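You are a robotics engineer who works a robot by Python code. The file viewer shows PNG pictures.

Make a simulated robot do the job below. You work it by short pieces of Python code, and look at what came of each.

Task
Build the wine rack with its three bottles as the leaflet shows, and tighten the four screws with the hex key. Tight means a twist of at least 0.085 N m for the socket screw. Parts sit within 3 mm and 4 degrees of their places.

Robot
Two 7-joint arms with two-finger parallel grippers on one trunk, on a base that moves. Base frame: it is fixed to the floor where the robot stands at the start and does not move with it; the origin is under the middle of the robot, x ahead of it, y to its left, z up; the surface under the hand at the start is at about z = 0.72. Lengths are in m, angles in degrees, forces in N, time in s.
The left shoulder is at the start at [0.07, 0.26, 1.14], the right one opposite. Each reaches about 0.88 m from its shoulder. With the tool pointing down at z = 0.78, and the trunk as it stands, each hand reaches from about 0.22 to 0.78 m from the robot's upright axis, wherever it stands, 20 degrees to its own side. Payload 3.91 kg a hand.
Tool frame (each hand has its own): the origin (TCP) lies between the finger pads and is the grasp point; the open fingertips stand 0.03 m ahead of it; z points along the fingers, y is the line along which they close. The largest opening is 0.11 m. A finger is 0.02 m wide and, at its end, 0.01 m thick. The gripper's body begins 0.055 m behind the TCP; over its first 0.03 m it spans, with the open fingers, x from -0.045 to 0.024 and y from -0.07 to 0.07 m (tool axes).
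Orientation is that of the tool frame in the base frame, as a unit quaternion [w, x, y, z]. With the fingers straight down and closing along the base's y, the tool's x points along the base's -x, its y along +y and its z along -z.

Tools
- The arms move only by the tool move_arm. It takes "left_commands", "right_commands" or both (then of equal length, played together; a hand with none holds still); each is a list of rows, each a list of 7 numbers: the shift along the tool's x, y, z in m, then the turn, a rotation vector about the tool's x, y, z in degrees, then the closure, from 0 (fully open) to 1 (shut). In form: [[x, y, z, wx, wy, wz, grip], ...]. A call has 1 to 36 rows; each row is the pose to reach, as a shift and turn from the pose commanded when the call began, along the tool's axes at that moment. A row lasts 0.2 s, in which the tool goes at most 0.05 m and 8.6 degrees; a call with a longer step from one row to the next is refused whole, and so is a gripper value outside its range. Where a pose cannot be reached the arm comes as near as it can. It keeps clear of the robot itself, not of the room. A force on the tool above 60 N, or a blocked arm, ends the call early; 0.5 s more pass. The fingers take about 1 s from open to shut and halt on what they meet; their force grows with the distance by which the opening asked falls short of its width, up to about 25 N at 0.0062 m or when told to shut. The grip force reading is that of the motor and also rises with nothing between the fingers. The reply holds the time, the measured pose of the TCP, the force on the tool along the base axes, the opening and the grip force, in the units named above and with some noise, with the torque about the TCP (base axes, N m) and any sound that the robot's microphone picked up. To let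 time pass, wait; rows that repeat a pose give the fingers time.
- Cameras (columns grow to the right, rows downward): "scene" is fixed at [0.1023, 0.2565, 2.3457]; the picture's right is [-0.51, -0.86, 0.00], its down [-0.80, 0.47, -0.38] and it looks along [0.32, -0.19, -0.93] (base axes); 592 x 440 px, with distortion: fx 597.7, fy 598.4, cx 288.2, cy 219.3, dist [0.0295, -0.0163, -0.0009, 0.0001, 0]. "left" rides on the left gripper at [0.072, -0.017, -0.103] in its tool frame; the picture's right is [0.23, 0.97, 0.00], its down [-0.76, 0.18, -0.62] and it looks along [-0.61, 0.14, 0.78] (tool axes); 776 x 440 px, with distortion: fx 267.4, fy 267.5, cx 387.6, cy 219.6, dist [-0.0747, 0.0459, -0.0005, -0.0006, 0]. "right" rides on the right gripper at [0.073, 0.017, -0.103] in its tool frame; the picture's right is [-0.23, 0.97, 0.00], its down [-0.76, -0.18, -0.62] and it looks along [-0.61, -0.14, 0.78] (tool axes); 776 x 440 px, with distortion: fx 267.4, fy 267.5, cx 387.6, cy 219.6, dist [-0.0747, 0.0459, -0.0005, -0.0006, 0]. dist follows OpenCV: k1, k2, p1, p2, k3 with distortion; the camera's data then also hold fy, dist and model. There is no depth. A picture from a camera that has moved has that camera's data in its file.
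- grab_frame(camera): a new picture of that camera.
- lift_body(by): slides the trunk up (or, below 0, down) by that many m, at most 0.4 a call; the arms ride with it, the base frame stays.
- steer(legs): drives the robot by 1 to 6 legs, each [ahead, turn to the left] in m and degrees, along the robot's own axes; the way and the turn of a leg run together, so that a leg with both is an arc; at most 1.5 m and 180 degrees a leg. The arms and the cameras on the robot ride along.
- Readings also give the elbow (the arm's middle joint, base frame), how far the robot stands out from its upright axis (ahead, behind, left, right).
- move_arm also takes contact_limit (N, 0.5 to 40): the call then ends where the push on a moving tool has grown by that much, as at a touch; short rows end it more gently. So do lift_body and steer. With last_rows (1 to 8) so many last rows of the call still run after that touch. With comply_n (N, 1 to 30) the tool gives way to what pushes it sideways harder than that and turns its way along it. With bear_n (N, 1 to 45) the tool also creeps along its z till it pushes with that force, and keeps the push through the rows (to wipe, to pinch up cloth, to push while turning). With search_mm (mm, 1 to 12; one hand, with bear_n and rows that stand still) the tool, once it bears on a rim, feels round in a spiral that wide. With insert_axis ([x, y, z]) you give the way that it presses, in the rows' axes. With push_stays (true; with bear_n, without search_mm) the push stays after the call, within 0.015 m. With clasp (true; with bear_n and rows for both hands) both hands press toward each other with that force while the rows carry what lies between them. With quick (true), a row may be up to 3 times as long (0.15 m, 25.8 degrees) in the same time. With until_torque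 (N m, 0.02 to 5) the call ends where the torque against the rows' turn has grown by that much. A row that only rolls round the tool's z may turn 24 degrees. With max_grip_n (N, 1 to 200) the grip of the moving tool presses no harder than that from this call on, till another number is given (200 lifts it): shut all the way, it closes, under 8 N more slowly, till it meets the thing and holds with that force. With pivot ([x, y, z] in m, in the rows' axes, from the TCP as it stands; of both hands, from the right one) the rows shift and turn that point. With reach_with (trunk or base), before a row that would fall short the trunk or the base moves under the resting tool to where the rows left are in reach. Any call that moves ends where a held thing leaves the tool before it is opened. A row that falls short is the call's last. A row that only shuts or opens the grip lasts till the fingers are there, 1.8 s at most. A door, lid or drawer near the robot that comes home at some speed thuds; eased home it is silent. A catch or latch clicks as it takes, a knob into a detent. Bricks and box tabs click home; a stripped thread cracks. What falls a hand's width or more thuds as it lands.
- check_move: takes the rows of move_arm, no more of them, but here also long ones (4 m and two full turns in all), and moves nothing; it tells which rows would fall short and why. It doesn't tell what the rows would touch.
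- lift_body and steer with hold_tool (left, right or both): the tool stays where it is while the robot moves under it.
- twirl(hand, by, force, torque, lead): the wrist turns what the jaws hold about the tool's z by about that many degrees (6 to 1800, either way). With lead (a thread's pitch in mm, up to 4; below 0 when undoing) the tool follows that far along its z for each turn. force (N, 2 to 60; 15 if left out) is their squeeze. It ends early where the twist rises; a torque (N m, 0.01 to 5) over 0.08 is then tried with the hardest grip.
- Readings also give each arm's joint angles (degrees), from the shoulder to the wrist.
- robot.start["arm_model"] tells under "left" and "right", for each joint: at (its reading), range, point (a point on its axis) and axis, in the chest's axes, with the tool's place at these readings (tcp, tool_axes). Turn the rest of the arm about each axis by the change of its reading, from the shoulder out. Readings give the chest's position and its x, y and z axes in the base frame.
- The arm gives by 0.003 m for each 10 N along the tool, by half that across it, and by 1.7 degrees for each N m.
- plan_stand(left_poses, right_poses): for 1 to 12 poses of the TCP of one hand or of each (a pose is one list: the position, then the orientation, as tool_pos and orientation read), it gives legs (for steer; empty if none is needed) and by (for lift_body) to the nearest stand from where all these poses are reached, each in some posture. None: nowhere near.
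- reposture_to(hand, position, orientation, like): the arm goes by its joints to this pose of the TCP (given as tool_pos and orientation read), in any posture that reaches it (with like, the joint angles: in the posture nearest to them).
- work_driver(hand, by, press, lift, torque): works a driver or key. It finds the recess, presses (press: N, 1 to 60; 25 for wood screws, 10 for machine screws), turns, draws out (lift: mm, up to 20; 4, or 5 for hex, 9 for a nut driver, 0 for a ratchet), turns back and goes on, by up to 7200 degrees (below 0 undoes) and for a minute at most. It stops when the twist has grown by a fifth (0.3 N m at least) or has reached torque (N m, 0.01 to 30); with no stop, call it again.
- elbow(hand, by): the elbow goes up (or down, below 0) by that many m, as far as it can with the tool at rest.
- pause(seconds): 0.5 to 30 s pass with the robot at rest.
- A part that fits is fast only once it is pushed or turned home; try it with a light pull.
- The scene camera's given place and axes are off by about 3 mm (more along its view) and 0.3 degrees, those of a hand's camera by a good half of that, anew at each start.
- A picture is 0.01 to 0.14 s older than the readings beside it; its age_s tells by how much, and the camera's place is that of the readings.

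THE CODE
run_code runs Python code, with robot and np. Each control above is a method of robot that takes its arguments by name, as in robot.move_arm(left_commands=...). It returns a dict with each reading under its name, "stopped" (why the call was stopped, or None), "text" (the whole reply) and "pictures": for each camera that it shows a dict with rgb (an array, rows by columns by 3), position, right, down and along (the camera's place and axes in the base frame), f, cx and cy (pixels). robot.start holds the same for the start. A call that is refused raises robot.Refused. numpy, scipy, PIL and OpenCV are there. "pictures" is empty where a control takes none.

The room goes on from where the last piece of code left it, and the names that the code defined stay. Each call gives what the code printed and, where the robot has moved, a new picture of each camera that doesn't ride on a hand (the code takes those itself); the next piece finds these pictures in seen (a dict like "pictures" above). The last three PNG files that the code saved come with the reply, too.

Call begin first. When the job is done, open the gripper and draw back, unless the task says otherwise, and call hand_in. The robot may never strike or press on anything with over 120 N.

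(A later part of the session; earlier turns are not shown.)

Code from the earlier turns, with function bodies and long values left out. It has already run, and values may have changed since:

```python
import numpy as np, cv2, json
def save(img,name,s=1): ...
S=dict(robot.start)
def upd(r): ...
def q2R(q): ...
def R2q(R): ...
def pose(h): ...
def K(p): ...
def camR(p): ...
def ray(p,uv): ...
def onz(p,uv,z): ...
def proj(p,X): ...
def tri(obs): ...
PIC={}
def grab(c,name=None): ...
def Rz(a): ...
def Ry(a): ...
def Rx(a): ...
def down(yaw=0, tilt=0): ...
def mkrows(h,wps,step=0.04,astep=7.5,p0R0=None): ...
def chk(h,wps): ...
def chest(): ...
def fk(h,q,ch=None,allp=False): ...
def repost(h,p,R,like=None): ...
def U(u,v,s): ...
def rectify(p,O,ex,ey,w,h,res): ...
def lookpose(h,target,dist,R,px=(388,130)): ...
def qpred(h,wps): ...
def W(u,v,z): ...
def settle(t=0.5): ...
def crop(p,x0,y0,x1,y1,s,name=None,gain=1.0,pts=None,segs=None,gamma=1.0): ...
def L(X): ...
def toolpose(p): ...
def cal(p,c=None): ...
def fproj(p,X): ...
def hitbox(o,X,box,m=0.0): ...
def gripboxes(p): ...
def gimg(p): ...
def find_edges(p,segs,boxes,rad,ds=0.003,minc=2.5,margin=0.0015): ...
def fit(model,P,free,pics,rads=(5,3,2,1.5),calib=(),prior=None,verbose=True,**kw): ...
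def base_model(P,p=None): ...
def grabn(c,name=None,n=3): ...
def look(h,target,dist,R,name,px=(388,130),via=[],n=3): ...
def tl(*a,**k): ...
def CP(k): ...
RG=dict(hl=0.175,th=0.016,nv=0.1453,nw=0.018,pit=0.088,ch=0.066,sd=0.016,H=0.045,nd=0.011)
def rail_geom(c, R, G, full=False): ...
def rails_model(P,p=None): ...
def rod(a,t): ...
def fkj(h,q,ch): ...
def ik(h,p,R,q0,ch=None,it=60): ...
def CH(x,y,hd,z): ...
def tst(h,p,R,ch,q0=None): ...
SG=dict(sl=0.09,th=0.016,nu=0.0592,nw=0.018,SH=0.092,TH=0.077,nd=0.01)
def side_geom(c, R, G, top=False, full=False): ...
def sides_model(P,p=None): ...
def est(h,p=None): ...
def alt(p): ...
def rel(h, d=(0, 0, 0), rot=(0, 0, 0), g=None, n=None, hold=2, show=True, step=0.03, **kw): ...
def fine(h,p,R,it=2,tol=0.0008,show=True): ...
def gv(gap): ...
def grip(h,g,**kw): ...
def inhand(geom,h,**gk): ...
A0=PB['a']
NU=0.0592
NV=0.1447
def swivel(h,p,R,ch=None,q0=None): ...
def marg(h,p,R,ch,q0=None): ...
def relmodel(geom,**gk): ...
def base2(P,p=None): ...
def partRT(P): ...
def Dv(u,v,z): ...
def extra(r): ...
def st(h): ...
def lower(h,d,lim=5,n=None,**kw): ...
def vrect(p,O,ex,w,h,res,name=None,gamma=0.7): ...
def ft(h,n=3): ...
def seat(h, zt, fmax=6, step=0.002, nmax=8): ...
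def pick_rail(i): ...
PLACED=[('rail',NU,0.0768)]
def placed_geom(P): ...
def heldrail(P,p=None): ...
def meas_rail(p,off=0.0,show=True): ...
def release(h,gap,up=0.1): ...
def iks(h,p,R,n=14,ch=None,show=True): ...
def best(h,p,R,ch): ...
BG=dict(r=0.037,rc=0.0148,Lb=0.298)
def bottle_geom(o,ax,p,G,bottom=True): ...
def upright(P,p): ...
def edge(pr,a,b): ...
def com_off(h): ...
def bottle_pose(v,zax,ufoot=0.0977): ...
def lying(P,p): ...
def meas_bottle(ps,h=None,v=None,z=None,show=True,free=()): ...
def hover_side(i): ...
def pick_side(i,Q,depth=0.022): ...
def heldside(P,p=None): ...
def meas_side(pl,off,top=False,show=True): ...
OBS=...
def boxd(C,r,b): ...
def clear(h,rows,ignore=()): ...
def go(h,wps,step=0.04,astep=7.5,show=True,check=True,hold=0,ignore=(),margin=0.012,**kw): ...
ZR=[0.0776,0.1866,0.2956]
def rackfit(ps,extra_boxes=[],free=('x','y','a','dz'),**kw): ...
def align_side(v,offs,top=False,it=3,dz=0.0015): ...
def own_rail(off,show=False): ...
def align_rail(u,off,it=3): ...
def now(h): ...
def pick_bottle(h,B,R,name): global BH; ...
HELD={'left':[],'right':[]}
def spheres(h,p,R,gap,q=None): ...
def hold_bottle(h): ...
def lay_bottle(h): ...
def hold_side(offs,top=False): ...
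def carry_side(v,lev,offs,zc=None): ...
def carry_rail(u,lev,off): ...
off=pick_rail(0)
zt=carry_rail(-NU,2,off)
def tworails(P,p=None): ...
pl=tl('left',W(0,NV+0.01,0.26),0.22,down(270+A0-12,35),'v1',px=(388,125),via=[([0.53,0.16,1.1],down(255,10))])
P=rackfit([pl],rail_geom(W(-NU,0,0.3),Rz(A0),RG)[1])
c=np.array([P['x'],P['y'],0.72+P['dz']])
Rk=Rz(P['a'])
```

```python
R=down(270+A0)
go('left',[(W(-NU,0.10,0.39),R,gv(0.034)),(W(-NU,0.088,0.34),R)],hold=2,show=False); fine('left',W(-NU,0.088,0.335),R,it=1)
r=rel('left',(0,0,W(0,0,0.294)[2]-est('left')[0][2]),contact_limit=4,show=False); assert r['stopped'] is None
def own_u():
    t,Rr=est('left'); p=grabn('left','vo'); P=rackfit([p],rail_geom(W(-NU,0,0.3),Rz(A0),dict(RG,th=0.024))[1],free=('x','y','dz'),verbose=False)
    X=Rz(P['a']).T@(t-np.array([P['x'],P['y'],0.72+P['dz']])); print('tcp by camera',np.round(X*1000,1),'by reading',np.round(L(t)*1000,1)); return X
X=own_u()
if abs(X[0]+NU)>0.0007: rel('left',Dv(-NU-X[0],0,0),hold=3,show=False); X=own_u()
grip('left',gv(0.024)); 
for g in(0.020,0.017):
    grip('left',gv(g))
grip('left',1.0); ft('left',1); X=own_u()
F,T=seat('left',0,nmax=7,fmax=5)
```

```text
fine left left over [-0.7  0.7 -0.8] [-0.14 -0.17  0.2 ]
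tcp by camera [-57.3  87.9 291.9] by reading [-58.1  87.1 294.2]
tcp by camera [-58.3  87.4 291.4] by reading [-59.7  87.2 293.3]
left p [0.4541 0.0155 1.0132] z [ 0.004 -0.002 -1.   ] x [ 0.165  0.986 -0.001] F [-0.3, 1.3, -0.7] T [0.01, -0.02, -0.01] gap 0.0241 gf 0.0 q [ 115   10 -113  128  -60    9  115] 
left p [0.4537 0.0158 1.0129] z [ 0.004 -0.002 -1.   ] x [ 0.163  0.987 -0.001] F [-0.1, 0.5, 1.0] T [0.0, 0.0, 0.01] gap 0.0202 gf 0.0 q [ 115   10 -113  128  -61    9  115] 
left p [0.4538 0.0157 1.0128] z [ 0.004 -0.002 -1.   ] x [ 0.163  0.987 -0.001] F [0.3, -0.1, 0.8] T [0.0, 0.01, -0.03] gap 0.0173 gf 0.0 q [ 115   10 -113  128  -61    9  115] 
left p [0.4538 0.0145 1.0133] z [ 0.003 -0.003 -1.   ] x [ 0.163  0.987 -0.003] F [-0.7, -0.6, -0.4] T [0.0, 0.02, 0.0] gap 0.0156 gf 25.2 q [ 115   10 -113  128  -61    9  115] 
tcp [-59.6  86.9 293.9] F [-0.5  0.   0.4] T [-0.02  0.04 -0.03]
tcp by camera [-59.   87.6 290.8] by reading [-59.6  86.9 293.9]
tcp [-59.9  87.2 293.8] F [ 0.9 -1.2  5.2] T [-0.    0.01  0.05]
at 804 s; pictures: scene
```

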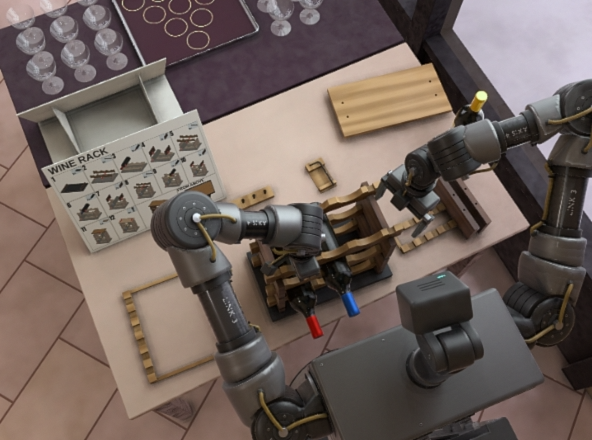

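```python
release('left',0.032,0.07); grip('left',0)
pl=tl('left',W(0,NV+0.01,0.26),0.22,down(270+A0-12,35),'v1',px=(388,125),via=[([0.53,0.16,1.1],down(255,10))])
PLACED.append(('rail',-NU,ZR[2]))
P=rackfit([pl])
c=np.array([P['x'],P['y'],0.72+P['dz']]); Rk=Rz(P['a'])
vrect(cal(alt(pl)),c+Rk@np.array([-0.095,NV+0.008,0.32]),Rk[:,0],0.19,0.1,0.000125,'m.png')
pr=grabn('right','v2'); P=rackfit([pr]); c=np.array([P['x'],P['y'],0.72+P['dz']]); Rk=Rz(P['a'])
crop(cal(alt(pr)),170,0,520,260,3,'m2.png',gamma=0.7,segs=rail_geom(c+Rk@np.array([-NU,0,ZR[2]]),Rk,RG)[0]+rail_geom(c+Rk@np.array([NU,0,ZR[2]]),Rk,RG)[0]);
```

```text
left p [0.4541 0.0131 1.0123] z [ 0.003 -0.003 -1.   ] x [ 0.163  0.987 -0.003] F [-0.6, 0.5, -0.2] T [-0.03, -0.02, 0.02] gap 0.0316 gf 0.0 q [ 115   10 -113  128  -61    8  115] 
left p [0.4557 0.015  1.0816] z [ 0.003 -0.003 -1.   ] x [ 0.165  0.986 -0.003] F [0.2, -1.0, 0.4] T [0.02, 0.01, 0.02] gap 0.11 gf 0.0 q [ 124   12 -108  128  -62   19  115] 
v1 tcp [0.5463 0.1237 1.0675] err [ 0.3 -1.5  0.2] [0.11 0.15 0.  ] camdiff base [-0.2  0.3  1.2] rot [ 0.06 -0.04  0.07]
n [957] med [0.33]
{'x': (0.4987, 0.0001), 'y': (-0.0818, 0.0001), 'a': (-9.7, 0.0263), 'dz': (0.0019, 0.0001)}
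n [1011] med [0.36]
{'x': (0.4996, 0.0001), 'y': (-0.082, 0.0001), 'a': (-9.76, 0.0342), 'dz': (0.0017, 0.0001)}
at 813 s; pictures: scene, m.png, m2.png
```

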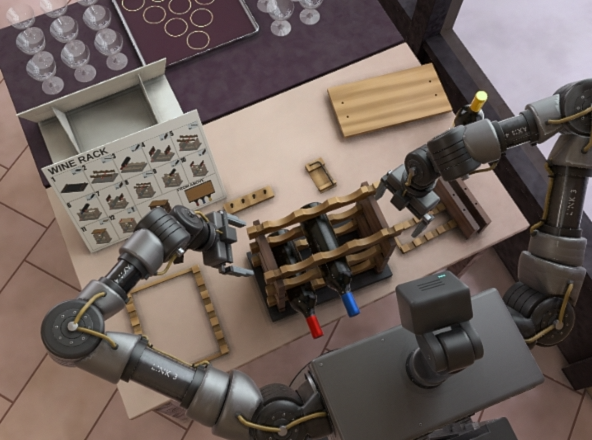

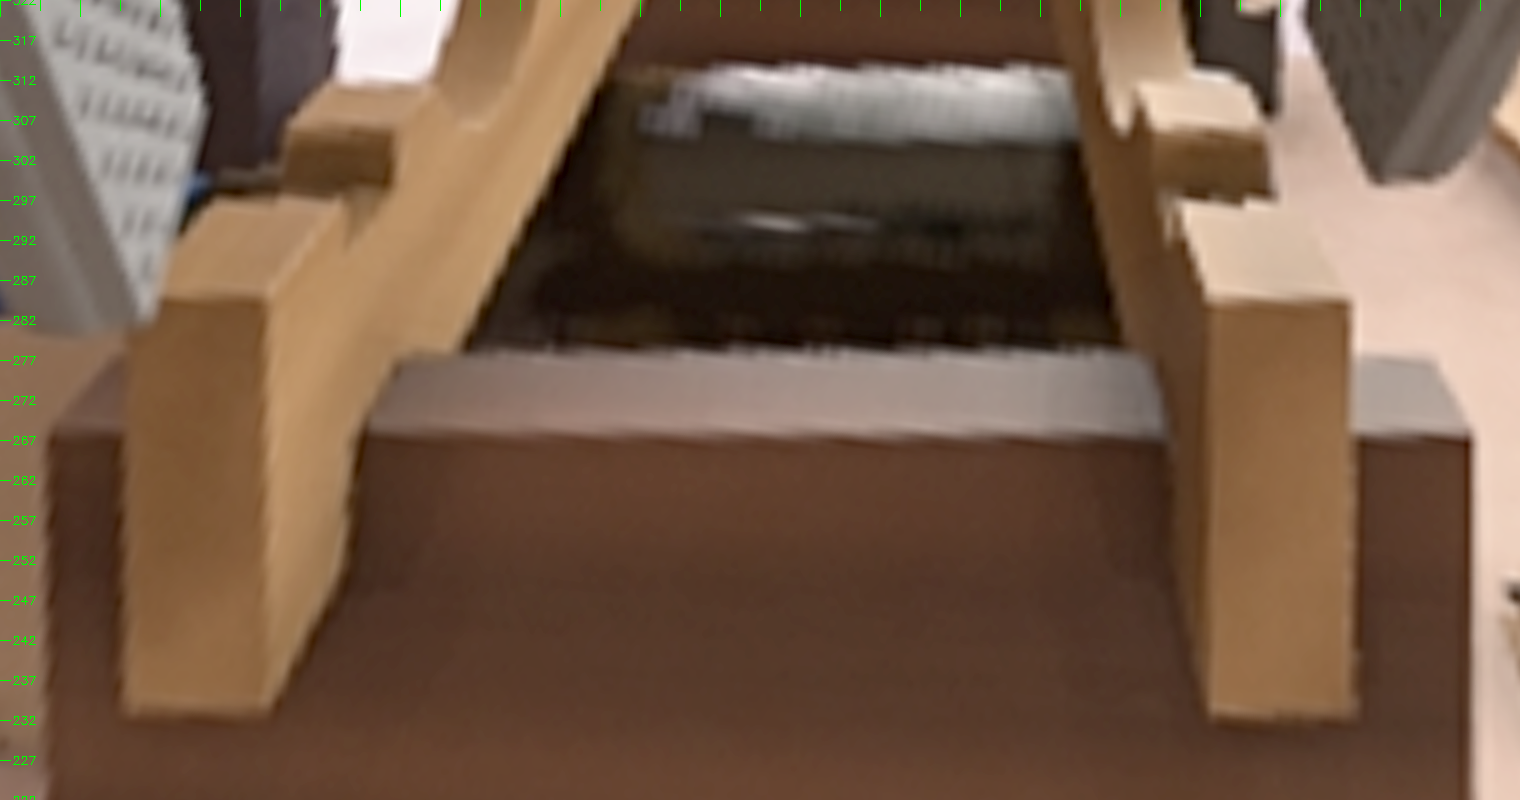

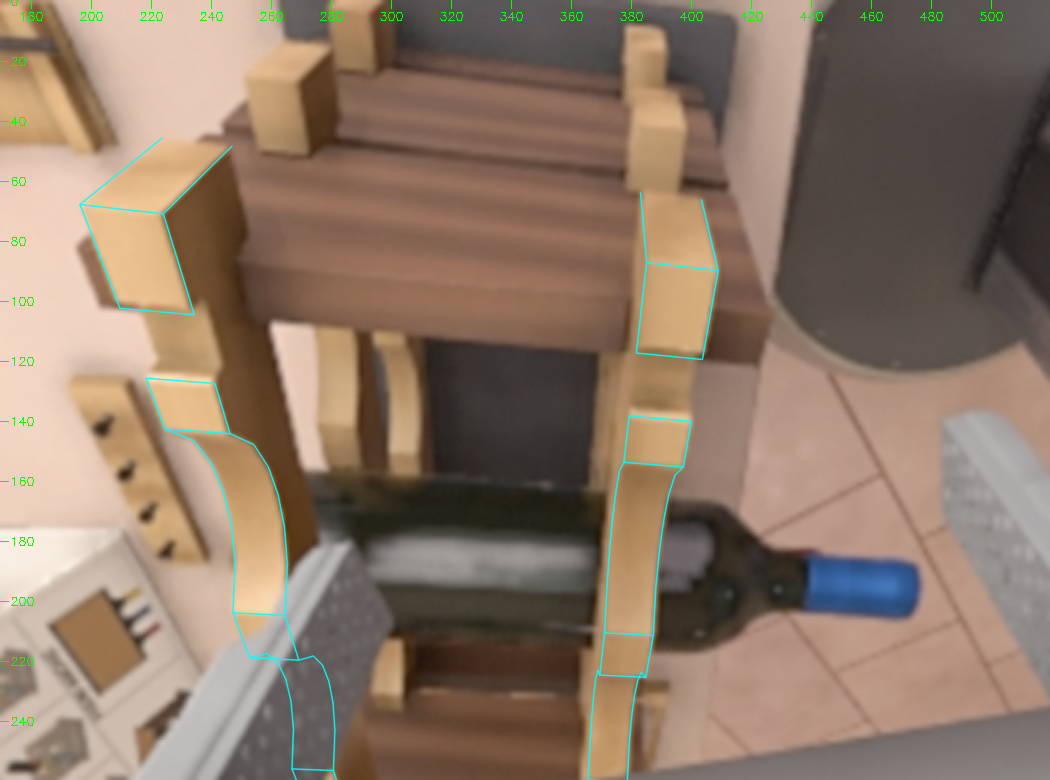

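```python
ZR=[0.0776,0.1875,0.2974]; ZS=[0.1575,0.2674,0.361]
PLACED[:]=[('rail',s*NU,z) for z in ZR for s in(1,-1)]+[('side',s*NV,z) for z in ZS[:2] for s in(1,-1)]+[('bottle',0.0884,0.0965),('bottle',0,0.2065)]
go('left',[([0.5,0.33,1.1],down(235,0),0.0)],show=False)
go('right',[([0.42,-0.42,1.1],down(150,-10),0.0)],show=False); settle(); p0=grabn('right','yb0')
YB=np.array([0.609,-0.624,0.72]); print(S['chest position'])
for az in(-15,-35,-55):
    R=down(180+az,-70); pg=YB+[0,0,0.113]; print('az',az)
    for z in(1.15,1.24):
        ch=CH(0.06,-0.01,-9.4,z)
        for p in(pg-0.12*R[:,2],pg):
            q,e,m=ik('right',p,R,[70,50,-90,100,0,-40,-90],ch); print('  ',z,np.round(q),round(e,4),round(m),np.round(fkj('right',q,ch)[3][3],2))
```

```text
[0.0601, -0.0097, 1.2379]
az -15
   1.15 [  43.   82.  -85.  116.   28.  -36. -104.] 0.0 28 [ 0.08 -0.65  1.09]
   1.15 [ 51.  67. -84.  91.  16. -28. -97.] 0.0 53 [ 0.17 -0.63  1.04]
   1.24 [  33.   72.  -86.  104.   39.  -30. -108.] 0.0 40 [ 0.11 -0.64  1.12]
   1.24 [ 43.  58. -86.  77.  25. -21. -98.] 0.0 59 [ 0.19 -0.6   1.08]
az -35
   1.15 [  40.   64.  -84.  119.   67.  -66. -139.] 0.0 17 [ 0.16 -0.62  1.  ]
   1.15 [ 51.  61. -85.  94.  21. -55. -96.] 0.0 50 [ 0.2  -0.62  1.02]
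   1.24 [  33.   58.  -84.  106.   64.  -57. -130.] 0.0 20 [ 0.16 -0.6   1.05]
   1.24 [ 44.  53. -86.  79.  31. -47. -97.] 0.0 53 [ 0.21 -0.59  1.06]
az -55
   1.15 [  63.   56.  -93.  115.   -2. -101.  -66.] 0.0 14 [ 0.25 -0.6   1.04]
   1.15 [ 55.  53. -87.  90.  25. -78. -94.] 0.0 37 [ 0.24 -0.59  1.01]
   1.24 [  66.   49. -111.  103.   -2.  -96.  -50.] 0.0 19 [ 0.28 -0.58  1.12]
   1.24 [ 47.  45. -88.  75.  34. -69. -94.] 0.0 46 [ 0.26 -0.56  1.04]
at 818 s; pictures: scene
```

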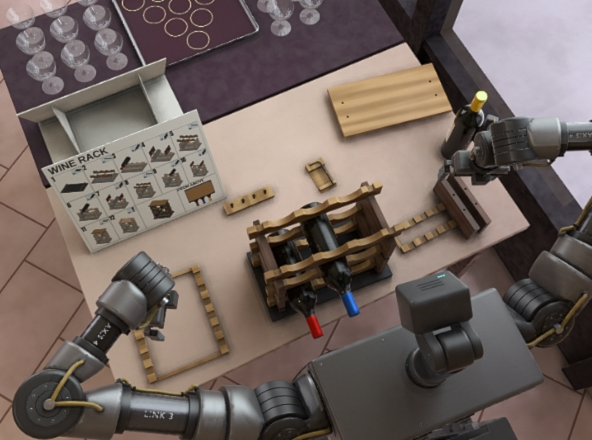

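```python
R=down(160,-70); pg=YB+[0,0,0.113]
wp=[([0.44,-0.52,1.03],down(155,-35)),(pg-0.15*R[:,2]+[0,0,0.06],R)]
chk('right',wp+[(pg-0.11*R[:,2],R),(pg,R)]); print(clear('right',mkrows('right',wp+[(pg-0.11*R[:,2],R),(pg,R)])))
go('right',wp,hold=2); settle(); print(S['right_elbow'],now('right')); p1=grabn('right','yb1')
go('right',[(pg-0.11*R[:,2],R)],hold=2,step=0.02,margin=0.005); settle(); print(S['right_elbow'],now('right')); p2=grabn('right','yb2')
Q=dict(BG,x=YB[0],y=YB[1],z=0.7197)
pp=[alt(p1),alt(p2),alt(p0),alt(PIC['sa2']),PIC['r1']]
Q=fit(upright,Q,['x','y'],pp,rads=(8,5,3,2))
save(np.vstack([crop(cal(x),0,0,776,300,2,segs=upright(Q,x)[0]) for x in pp[1:3]]),'m.png')
```

```text
every row is in reach
{'other': np.float64(0.3902862076330139), 'rack': np.float64(0.13886208115184182), 'yellow': np.float64(0.0029499388005394447), 'leaflet': np.float64(0.6316752386832387), 'table': np.float64(0.08968837380876354), 'window': np.float64(0.11514421649641952), 'sides': np.float64(0.009574753827919766)}
right p [ 0.477  -0.5766  0.944 ] z [ 0.884 -0.316 -0.343] x [ 0.321 -0.122  0.939] F [-0.5, -0.1, -0.6] T [-0.02, 0.02, 0.03] gap 0.1095 gf 0.0 q [  67   78 -123  120   50  -45 -111] 
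[0.1165, -0.6522, 1.1823] {'yellow': 0.072}
right p [ 0.5106 -0.587   0.8717] z [ 0.884 -0.318 -0.343] x [ 0.324 -0.114  0.939] F [0.8, -0.3, 0.2] T [0.0, 0.01, -0.01] gap 0.1095 gf 0.0 q [  60   68 -123  104   51  -42 -103] 
[0.1669, -0.6371, 1.143] {'yellow': 0.044, 'sides': 0.041}
n [124, 110, 0, 11, 44] med [0.77, 0.53, None, 0.99, 0.22]
{'x': (0.6048, 0.0002), 'y': (-0.6274, 0.0001)}
at 823 s; pictures: scene, m.png
```

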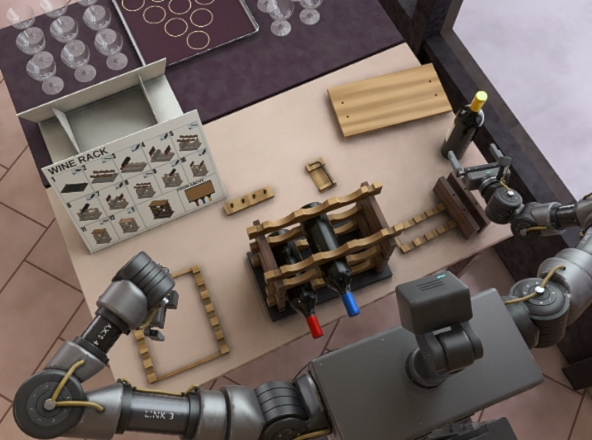

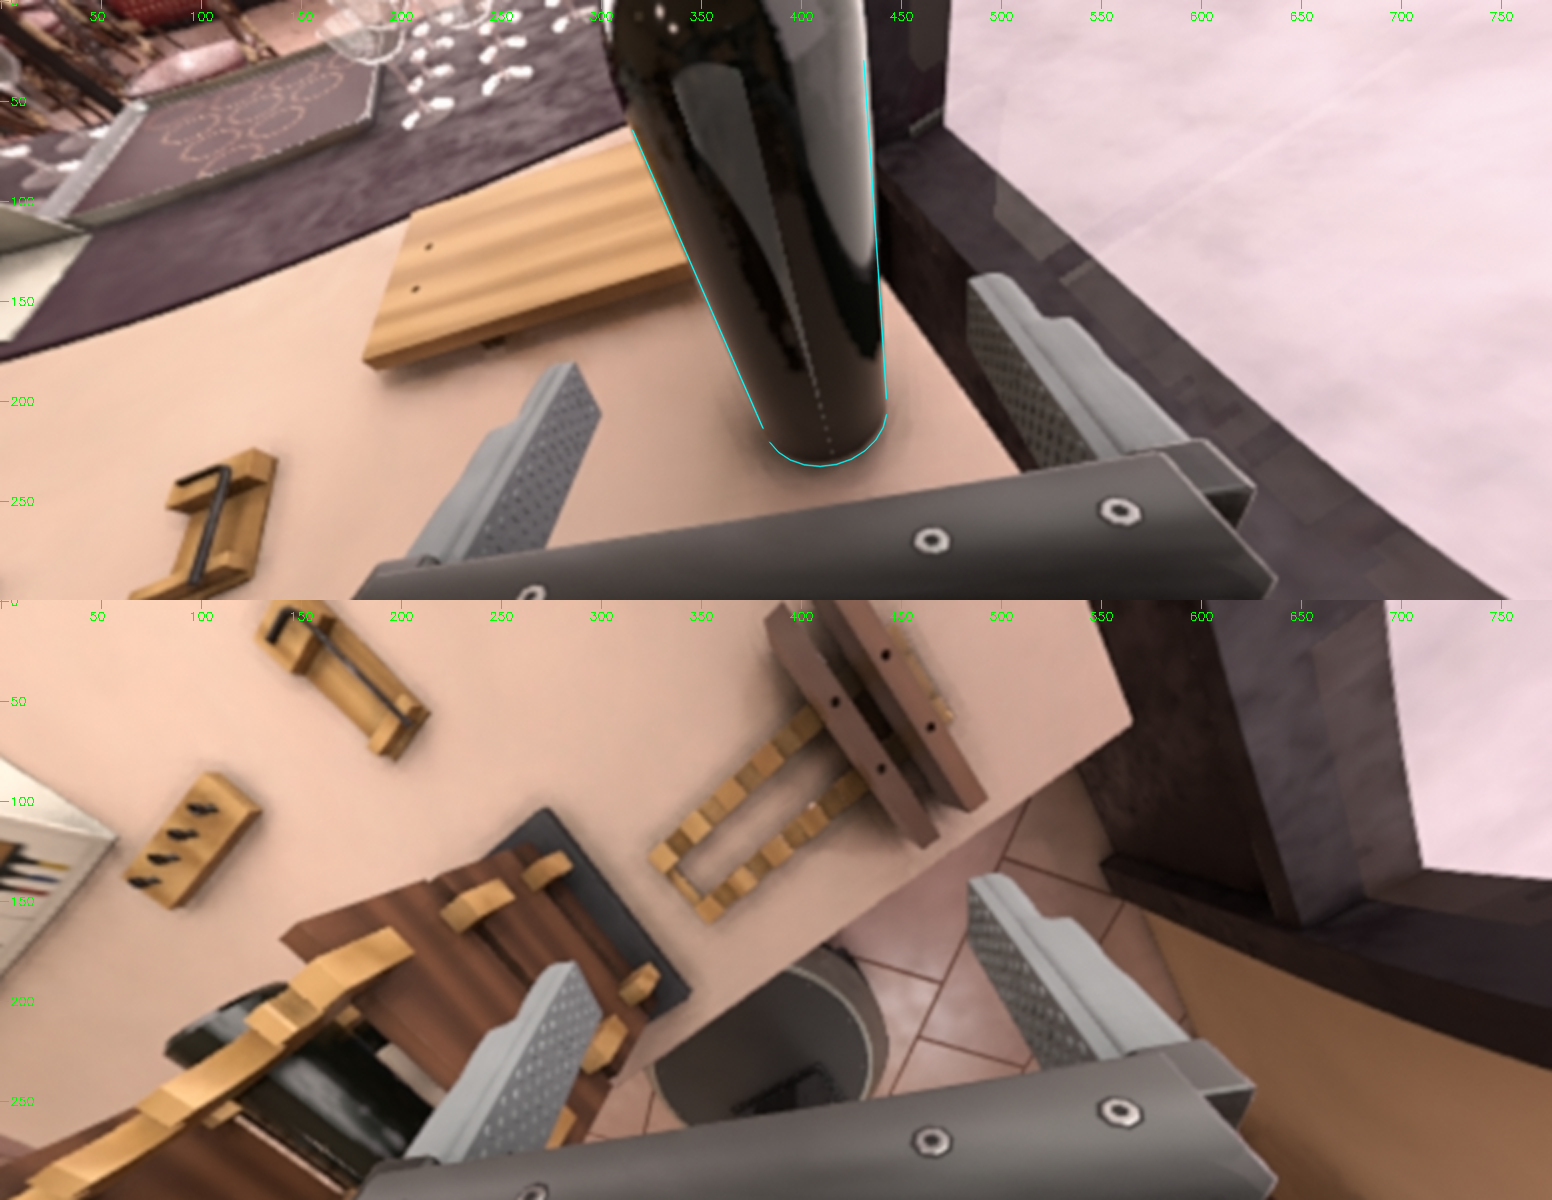

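```python
YB=np.array([Q['x']+0.0005,Q['y'],0.72]); sidesbox=OBS.pop('sides')
pick_bottle('right',YB,R,'yellow'); OBS['sides']=sidesbox; hold_bottle('right')
```

```text
fine right left over [ 0.4 -0.6  0.6] [ 0.04 -0.03 -0.16]
{}
fine right left over [-0.7  1.1 -0.1] [ 0.02 -0.02 -0.12]
{'table': 0.092}
right p [ 0.6028 -0.6274  0.8348] z [ 0.884 -0.319 -0.342] x [ 0.322 -0.116  0.94 ] F [0.3, -0.1, 0.8] T [-0.02, 0.0, 0.02] gap 0.0795 gf 0.1 q [  62   58 -119   80   34  -34  -84] 
right p [ 0.6028 -0.627   0.8351] z [ 0.884 -0.318 -0.342] x [ 0.322 -0.114  0.94 ] F [-0.3, 0.6, 0.1] T [-0.01, 0.02, -0.01] gap 0.0735 gf 25.1 q [  62   58 -119   80   34  -34  -84] 
[-0.01, 0.18, 0.09] [-0.04, -0.05, -0.01]
{'o': array([-0.1067, -0.0005,  0.0418]), 'ax': array([ 0.9395,  0.0011, -0.3426])}
right p [ 0.6023 -0.6264  0.8549] z [ 0.884 -0.318 -0.343] x [ 0.321 -0.121  0.939] F [0.1, -0.2, -12.6] T [0.02, 0.02, -0.01] gap 0.0735 gf 25.3 q [  64   60 -118   84   33  -35  -86] 
[0.35, 0.14, -12.21] [0.03, 0.04, 0.0]
at 834 s; pictures: scene, m.png
```

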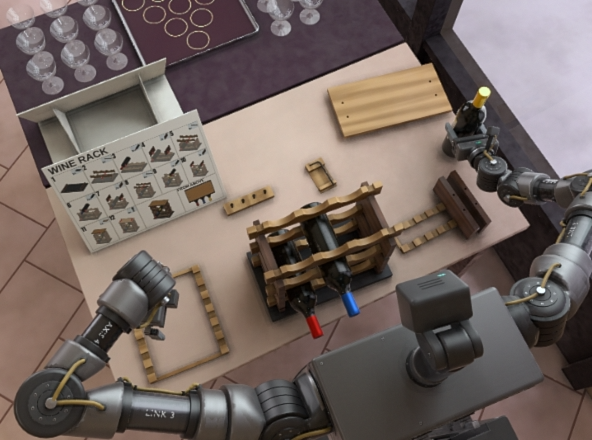

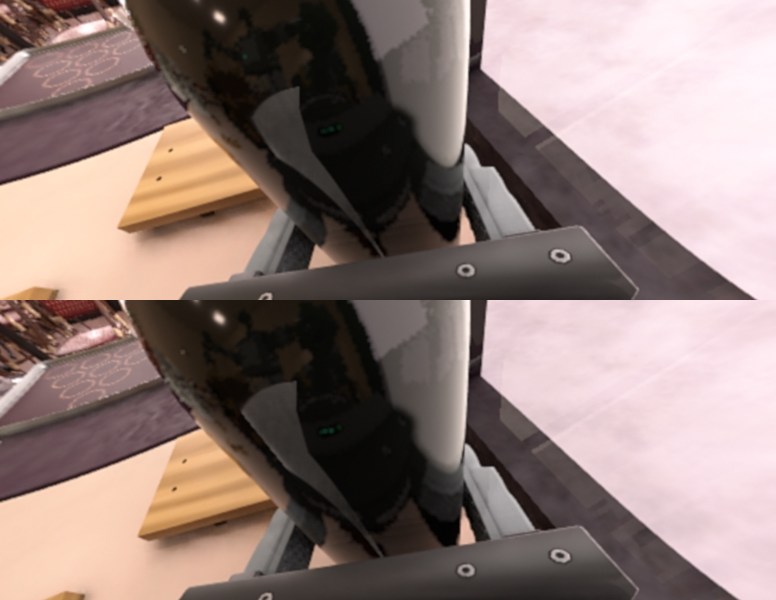

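```python
go('right',[([0.61,-0.61,0.96],down(160,-70)),([0.64,-0.52,1.05],down(168,-55))],hold=1,step=0.02,astep=4,show=False,margin=0.0)
upd(robot.lift_body(by=0.1)); settle(); st('right')
go('right',[([0.62,-0.38,1.17],down(180,-15))],hold=1,step=0.02,astep=4)
go('right',[([0.55,-0.26,1.16],down(270,5))],hold=1,step=0.02,astep=5)
pb,Rb=bottle_pose(-0.0884,0.3164); print(L(pb))
wp=[(pb+[0.02,-0.03,0.10],down(315,15)),(pb+[0,0,0.07],Rb)]
chk('right',wp+[(pb,Rb)]); qpred('right',wp+[(pb,Rb)])
```

```text
right p [ 0.64   -0.522   1.1499] z [ 0.799 -0.174 -0.575] x [ 0.562 -0.12   0.818] F [-0.2, -0.4, -11.4] T [0.01, 0.01, 0.01] gap 0.0735 gf 25.2 q [  97   62 -106  107  -37  -37  -57] 
right p [ 0.6203 -0.3816  1.1685] z [ 0.262  0.006 -0.965] x [ 0.965 -0.001  0.262] F [0.7, -0.2, -12.8] T [-0.01, 0.02, 0.0] gap 0.0735 gf 25.0 q [ 112   35 -111   94  -71    6  -40] 
right p [ 0.5489 -0.2587  1.1594] z [-0.006 -0.093 -0.996] x [-0.     0.996 -0.093] F [-0.5, 0.1, -11.8] T [-0.01, 0.0, -0.01] gap 0.0735 gf 25.1 q [ 118   17 -117  102  -72   21 -107] 
[-0.0168 -0.088   0.3192]
every row is in reach
[ 0.488 -0.196  1.139] [ 121.    7. -118.  123.  -67.    6. -123.] 0.0 17
[ 0.468 -0.166  1.109] [ 117.    5. -117.  132.  -66.  -12. -146.] 0.0 12
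[ 0.468 -0.166  1.039] [ 106.    3. -121.  128.  -68.  -22. -147.] 0.0 16
at 847 s; pictures: scene
```

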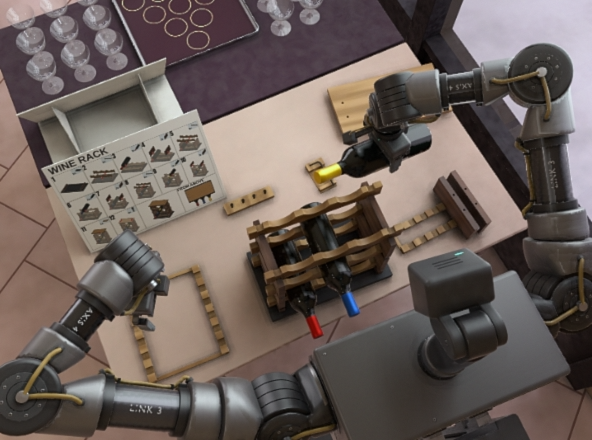

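```python
go('right',wp+[(pb+[0,0,0.03],Rb)],hold=2,step=0.02,astep=5,margin=0.0); print(S['right_elbow'],now('right'))
go('right',[(pb+[0,0,0.013],Rb)],hold=2,step=0.01,show=False,ignore=('rack',)); fine('right',pb+[0,0,0.012],Rb,it=1)
grip('left',0.97)
pl=tl('left',W(-0.05,-0.0884,0.32),0.34,down(270+A0-12,25),'v1',px=(388,165))
P=meas_bottle([pl],'right')
```

```text
right p [ 0.4689 -0.1648  1.0692] z [ 0.341 -0.061 -0.938] x [-0.925  0.159 -0.346] F [-0.6, -0.4, -12.0] T [0.0, -0.01, 0.0] gap 0.0735 gf 25.2 q [ 110    3 -120  130  -67  -19 -146] 
[0.4457, -0.3255, 1.4555] {'rack': 0.018}
fine right left over [-1.4  0.2 -0.4] [-0.09 -0.06 -0.14]
left p [0.4979 0.3319 1.1984] z [ 0.  0. -1.] x [0.571 0.821 0.   ] F [0.2, -0.8, 0.0] T [0.01, -0.02, 0.0] gap 0.0028 gf 0.0 q [ 142   61 -131  132  -80   21   38] 
v1 tcp [ 0.4744 -0.0094  1.1885] err [-0.1 -0.1  0.2] [-0.07 -0.2  -0.25] camdiff base [ 1.3  0.3 -0.6] rot [0.09 0.07 0.02]
n [593] med [0.4]
{'x': (0.4994, 0.0001), 'y': (-0.0814, 0.0003), 'dz': (0.0005, 0.0003), 'bm': (-0.0519, 0.0003), 'Lb': (0.2908, 0.0006)}
   foot 93.4 tip -197.3
at 860 s; pictures: scene, m.png
```

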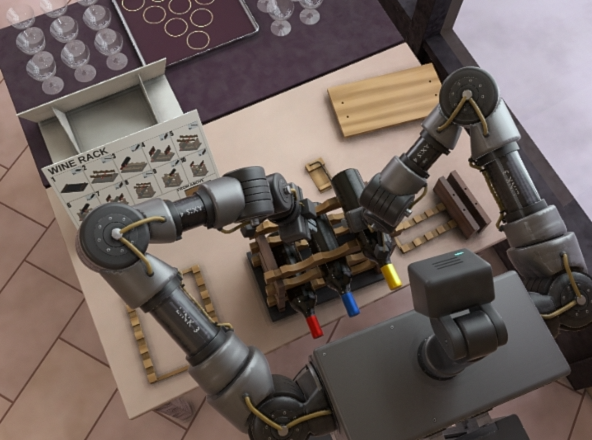

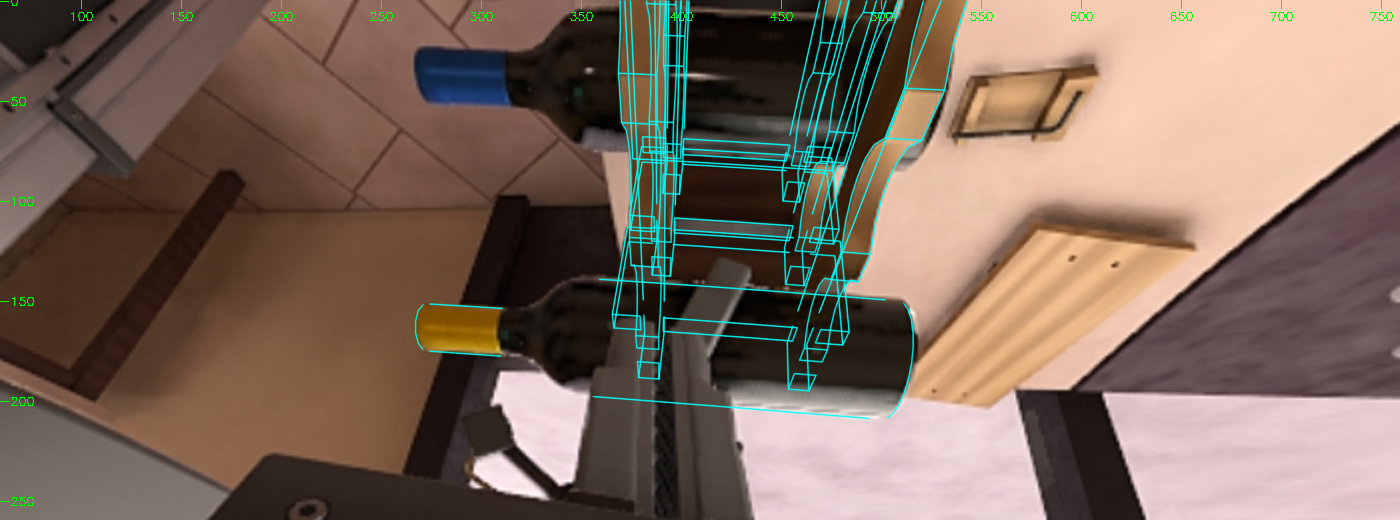

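```python
rel('right',Dv(-0.0005,0,-0.001),hold=2,show=False)
lay_bottle('right')
grip('right',gv(0.088)); ft('right',1); HELD['right']=[]
t,R=est('right'); r=rel('right',-R[:,2]*0.05,n=5,contact_limit=5); assert r['stopped'] is None
rel('right',(0.02,-0.08,0.06),show=False)
pl=grabn('left','v1')
P=meas_bottle([pl],None,-0.0884,0.3164,show=False)
pl2=tl('left',W(-0.1,-0.0884,0.32),0.25,down(270+A0-12,0),'v2',px=(388,110))
if pl2: P=meas_bottle([pl2],None,-0.0884,0.3164)
PLACED.append(('bottle',-0.0884,0.3164))
```

```text
tcp [-17.9 -88.6 324. ] F [ -0.2   0.2 -12.1] T [-0.01 -0.05 -0.01]
tcp [-18.1 -88.2 323. ] F [ -0.1  -0.3 -12.6] T [-0.01 -0.02 -0.01]
tcp [-17.8 -87.8 322. ] F [  0.   -0.4 -12. ] T [0.03 0.01 0.  ]
tcp [-17.2 -88.  320.1] F [  0.2  -0.5 -11.6] T [-0.03 -0.01 -0.05]
tcp [-17.8 -88.7 320.1] F [-0.7 -0.9 -9.5] T [-0.01 -0.07  0.02]
tcp [-17.9 -88.6 320. ] F [-0.5 -0.8 -6.1] T [ 0.02 -0.05  0.04]
tcp [-18.1 -88.5 319.9] F [ 1.  -1.1  1. ] T [-0.04 -0.09  0.01]
right p [ 0.4668 -0.166   1.0406] z [ 0.335 -0.055 -0.94 ] x [-0.928  0.152 -0.34 ] F [-0.2, 1.0, -0.4] T [0.05, -0.03, 0.01] gap 0.0882 gf 0.1 q [ 106    2 -122  128  -67  -22 -148] 
tcp [-17.4 -88.4 320.4] F [ 0.2 -0.1 -0.3] T [-0.01 -0.01 -0.01]
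right p [ 0.4516 -0.1633  1.083 ] z [ 0.336 -0.053 -0.941] x [-0.928  0.151 -0.34 ] F [-0.5, 0.7, 0.2] T [0.03, 0.01, 0.0] gap 0.0882 gf 0.0 q [ 112    2 -117  134  -68  -17 -142] 
n [567] med [0.33]
{'x': (0.498, 0.0001), 'y': (-0.082, 0.0002), 'dz': (0.0012, 0.0002), 'bm': (-0.0543, 0.0003), 'Lb': (0.2913, 0.0006)}
   foot 91.4 tip -200.0
v2 SKIP too close {'other': -0.055}
at 876 s; pictures: scene
```

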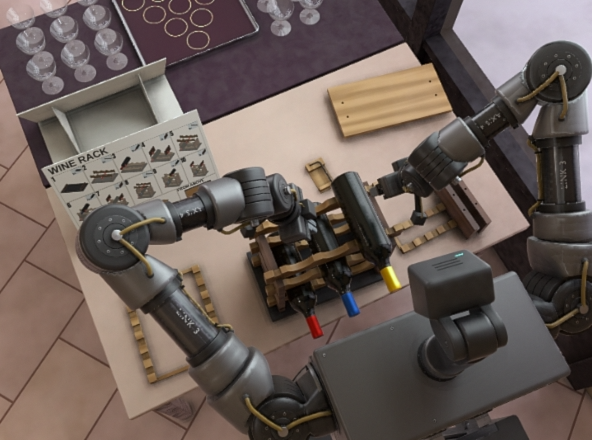

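```python
go('right',[([0.48,-0.33,1.16],down(270,5)),([0.46,-0.45,1.12],down(185,0))],show=False)
grip('left',0)
pa=tl('left',W(-0.08,-0.0884,0.32),0.25,down(270+A0-12,0),'v2',px=(388,100))
pb_=tl('left',W(0.0,-0.0884,0.32),0.27,down(270+A0-12,0),'v3',px=(388,100))
PLACED.pop()
P=meas_bottle([x for x in(pa,pb_) if x],None,-0.0884,0.3164)
PLACED.append(('bottle',-0.0884,0.3164))
```

```text
left p [ 0.4745 -0.0093  1.1888] z [-0.154 -0.392 -0.907] x [ 0.334  0.843 -0.421] F [0.6, 0.6, 0.1] T [0.01, 0.01, 0.01] gap 0.11 gf 0.0 q [ 118   27 -110  125  -44   17   92] 
v2 tcp [ 0.4043 -0.1666  1.1781] err [ 0.5  0.8 -1. ] [-0.13  0.19  0.07] camdiff base [0.3 0.1 1.7] rot [ 0.06 -0.04  0.03]
v3 tcp [ 0.4795 -0.1769  1.1993] err [-3.9 -1.4  0.8] [ 0.06 -0.09 -0.03] camdiff base [ 2.  -0.8  0.7] rot [0.04 0.   0.03]
n [485] med [0.42]
{'x': (0.4994, 0.0001), 'y': (-0.0806, 0.0001), 'dz': (0.0019, 0.0003), 'bm': (-0.0538, 0.0002), 'Lb': (0.2903, 0.0005)}
   foot 91.4 tip -198.9
n [467] med [0.45]
{'x': (0.4985, 0.0001), 'y': (-0.0812, 0.0001), 'dz': (0.0016, 0.0003), 'bm': (-0.0525, 0.0002), 'Lb': (0.2924, 0.0005)}
   foot 93.7 tip -198.7
at 889 s; pictures: scene, m.png
```

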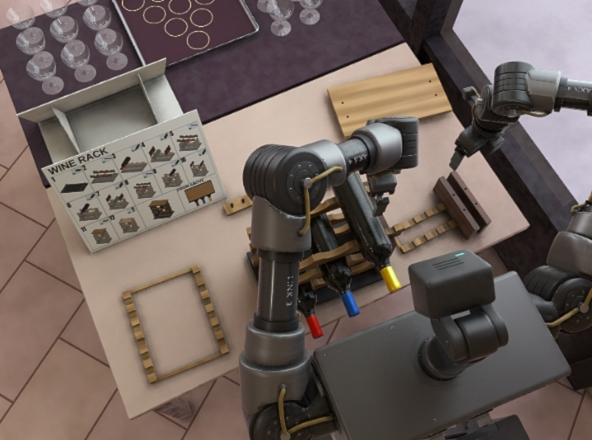

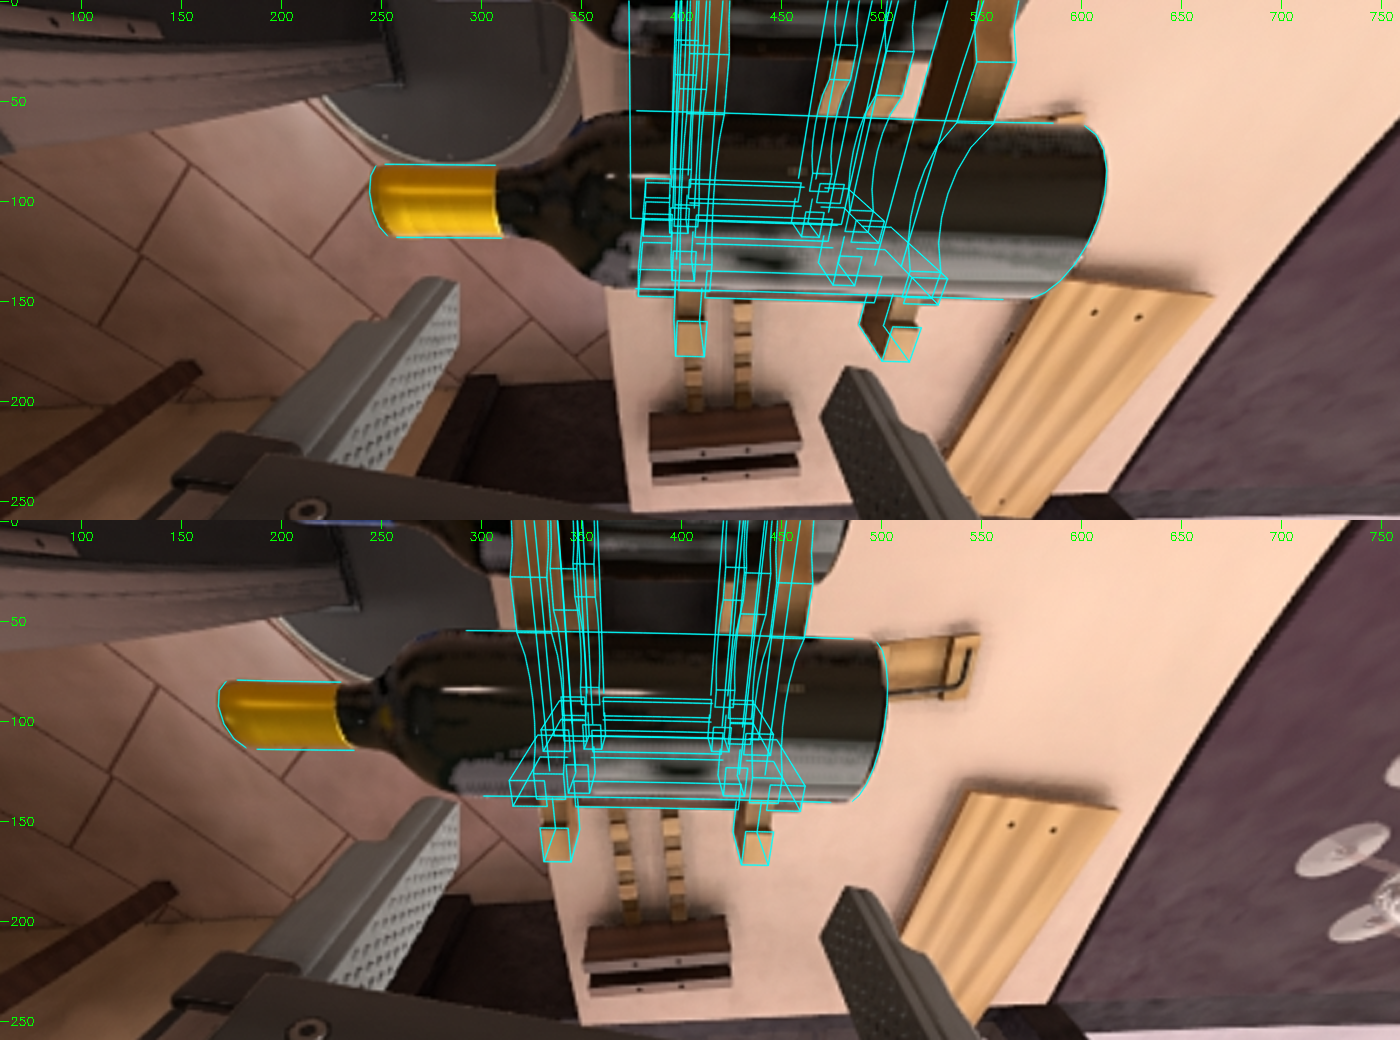

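```python
go('left',[([0.5,0.1,1.2],down(245,0)),([0.52,0.36,1.18],down(230,0))],show=False)
r=upd(robot.steer(legs=[[0,9.4]])); print(r['stopped'],S['robot x, y, heading'],S['chest position'])
upd(robot.lift_body(by=-0.04)); settle()
OBS.pop('sides'); SG['TH']=0.0796
go('right',[([0.44,-0.5,1.0],down(177,0))],show=False)
Qs=hover_side(4)
assert max(abs(Qs['dx']),abs(Qs['dy']))<0.003
offs=pick_side(4,Qs); hold_side(offs,True)
zt=carry_side(NV,2,offs,zc=0.475); print(zt); print(now('right'))
res=meas_side(None,offs,top=True)
```

```text
None [0.0584, -0.0125, 0.1] [0.0608, -0.0093, 1.3405]
n [88] med [0.27]
{'dx': (-0.0007, 0.0008), 'dy': (0.0005, 0.0001), 'dz': (-0.0007, 0.0006)}
fine right left over [ 0.4 -0.  -0.4] [0.04 0.07 0.08]
right p [ 0.4361 -0.4997  0.8144] z [ 0.002 -0.    -1.   ] x [ 0.999 -0.05   0.002] F [0.5, -0.3, -0.1] T [0.04, -0.02, -0.01] gap 0.0156 gf 25.2 q [  80   66 -125  102  -47  -12  -55] 
side from tcp [ 0.7246  0.8377 -7.5413]
weight [-0.61, 0.11, -1.6] [-0.01, 0.01, 0.01]
Traceback (most recent call last):
  File "code107", line 10, in <module>
    zt=carry_side(NV,2,offs,zc=0.475); print(zt); print(now('right'))
  File "code89", line 13, in carry_side
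    go('right',[([t[0],t[1],0.72+zc],pose('right')[1]),(W(0,v,zc),R),(W(-offs[0],v,zt+0.045),R)],hold=2,step=0.03,show=False,margin=0.008)
    ~~^^^^^^^^^^^^^^^^^^^^^^^^^^^^^^^^^^^^^^^^^^^^^^^^^^^^^^^^^^^^^^^^^^^^^^^^^^^^^^^^^^^^^^^^^^^^^^^^^^^^^^^^^^^^^^^^^^^^^^^^^^^^^^^^^^^^
  File "code75", line 36, in go
    if 'every row is in reach' not in c['text']: raise RuntimeError(c['text'])
                                                 ^^^^^^^^^^^^^^^^^^^^^^^^^^^^^
RuntimeError: right hand would fall short: row 8, 9 (row 8: joint 3, 5 at its end (1 is at the shoulder); short by 0.011 m and 0.0 degrees; another posture of the arm reaches the last pose; with reach_with the robot looks for a place from which the rows are in reach)
at 909 s; pictures: scene, m.png
```

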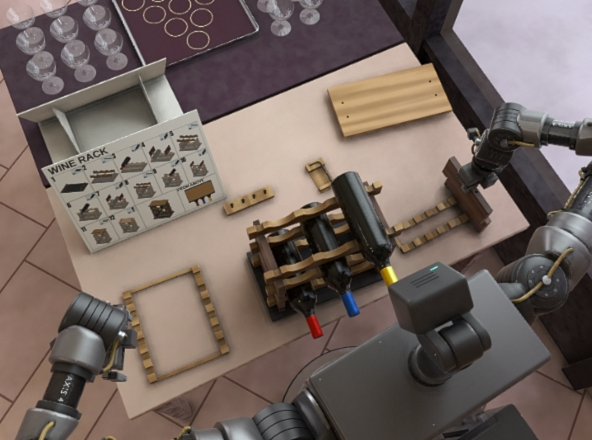

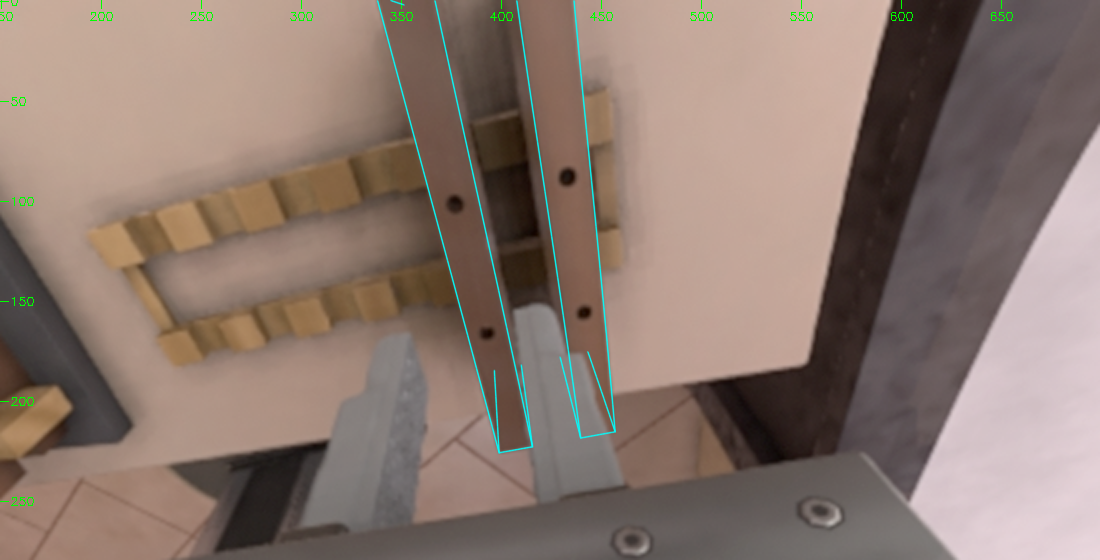

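```python
upd(robot.lift_body(by=0.1)); settle()
def carry_top(v,offs):
    R=down(180+A0); zt=ZS[2]-offs[2]
    go('right',[([0.5,-0.42,1.19],down(175)),(W(0,min(v,-0.145),0.475),R),(W(0,v,0.475),R),(W(-offs[0],v,zt+0.045),R)],hold=2,step=0.03,show=False,margin=0.005)
    go('right',[(W(-offs[0],v,zt+0.024),R)],hold=3,step=0.01,show=False,ignore=('rack',)); fine('right',W(-offs[0],v,zt+0.023),R,it=1)
    return zt
zt=carry_top(NV,offs); print(zt, now('right'))
def blob(p,uv,rad=8,dark=True):
    x,y=int(round(uv[0])),int(round(uv[1])); g=p['rgb'][y-rad:y+rad+1,x-rad:x+rad+1].astype(float).mean(2)
    if not dark: g=-g
    bg=np.median(np.r_[g[0],g[-1],g[:,0],g[:,-1]]); w=np.clip((bg-g)/(bg-g.min())-0.35,0,0.4)
    Y,X=np.mgrid[-rad:rad+1,-rad:rad+1]; return np.array([x+(w*X).sum()/w.sum(),y+(w*Y).sum()/w.sum()])
def hole_in_hand(offs):
    p=cal(alt(grabn('right','vh'))); t,R=est('right',PIC['vh']); X=t+R@np.array([0.0262+offs[0],0,-offs[2]]); uv=blob(p,proj(p,X)[0],12); uv=blob(p,uv,12)
    o,d=ray(p,uv); o=R.T@(o-t); d=R.T@d; Y=o+d*(-offs[2]-o[2])/d[2]; print('hole in tool',Y*1000,uv); return Y
Y=hole_in_hand(offs)
res=meas_side(None,offs,top=True)
```

```text
fine right left over [ 0.6 -0.1 -1.5] [-0.01 -0.03  0.2 ]
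0.3685412882905681 {'rack': 0.008}
hole in tool [27.7545  0.1396  7.5413] [370.1765 147.2917]
own  far [ 58.5 144.6 304. ] near [-59.9 145.  304. ] rack [-0.  -0.2  1.9]
tcp [ -1.4 144.7 393. ] euler [-0.2   0.01  0.03]
at 920 s; pictures: scene, m.png
```

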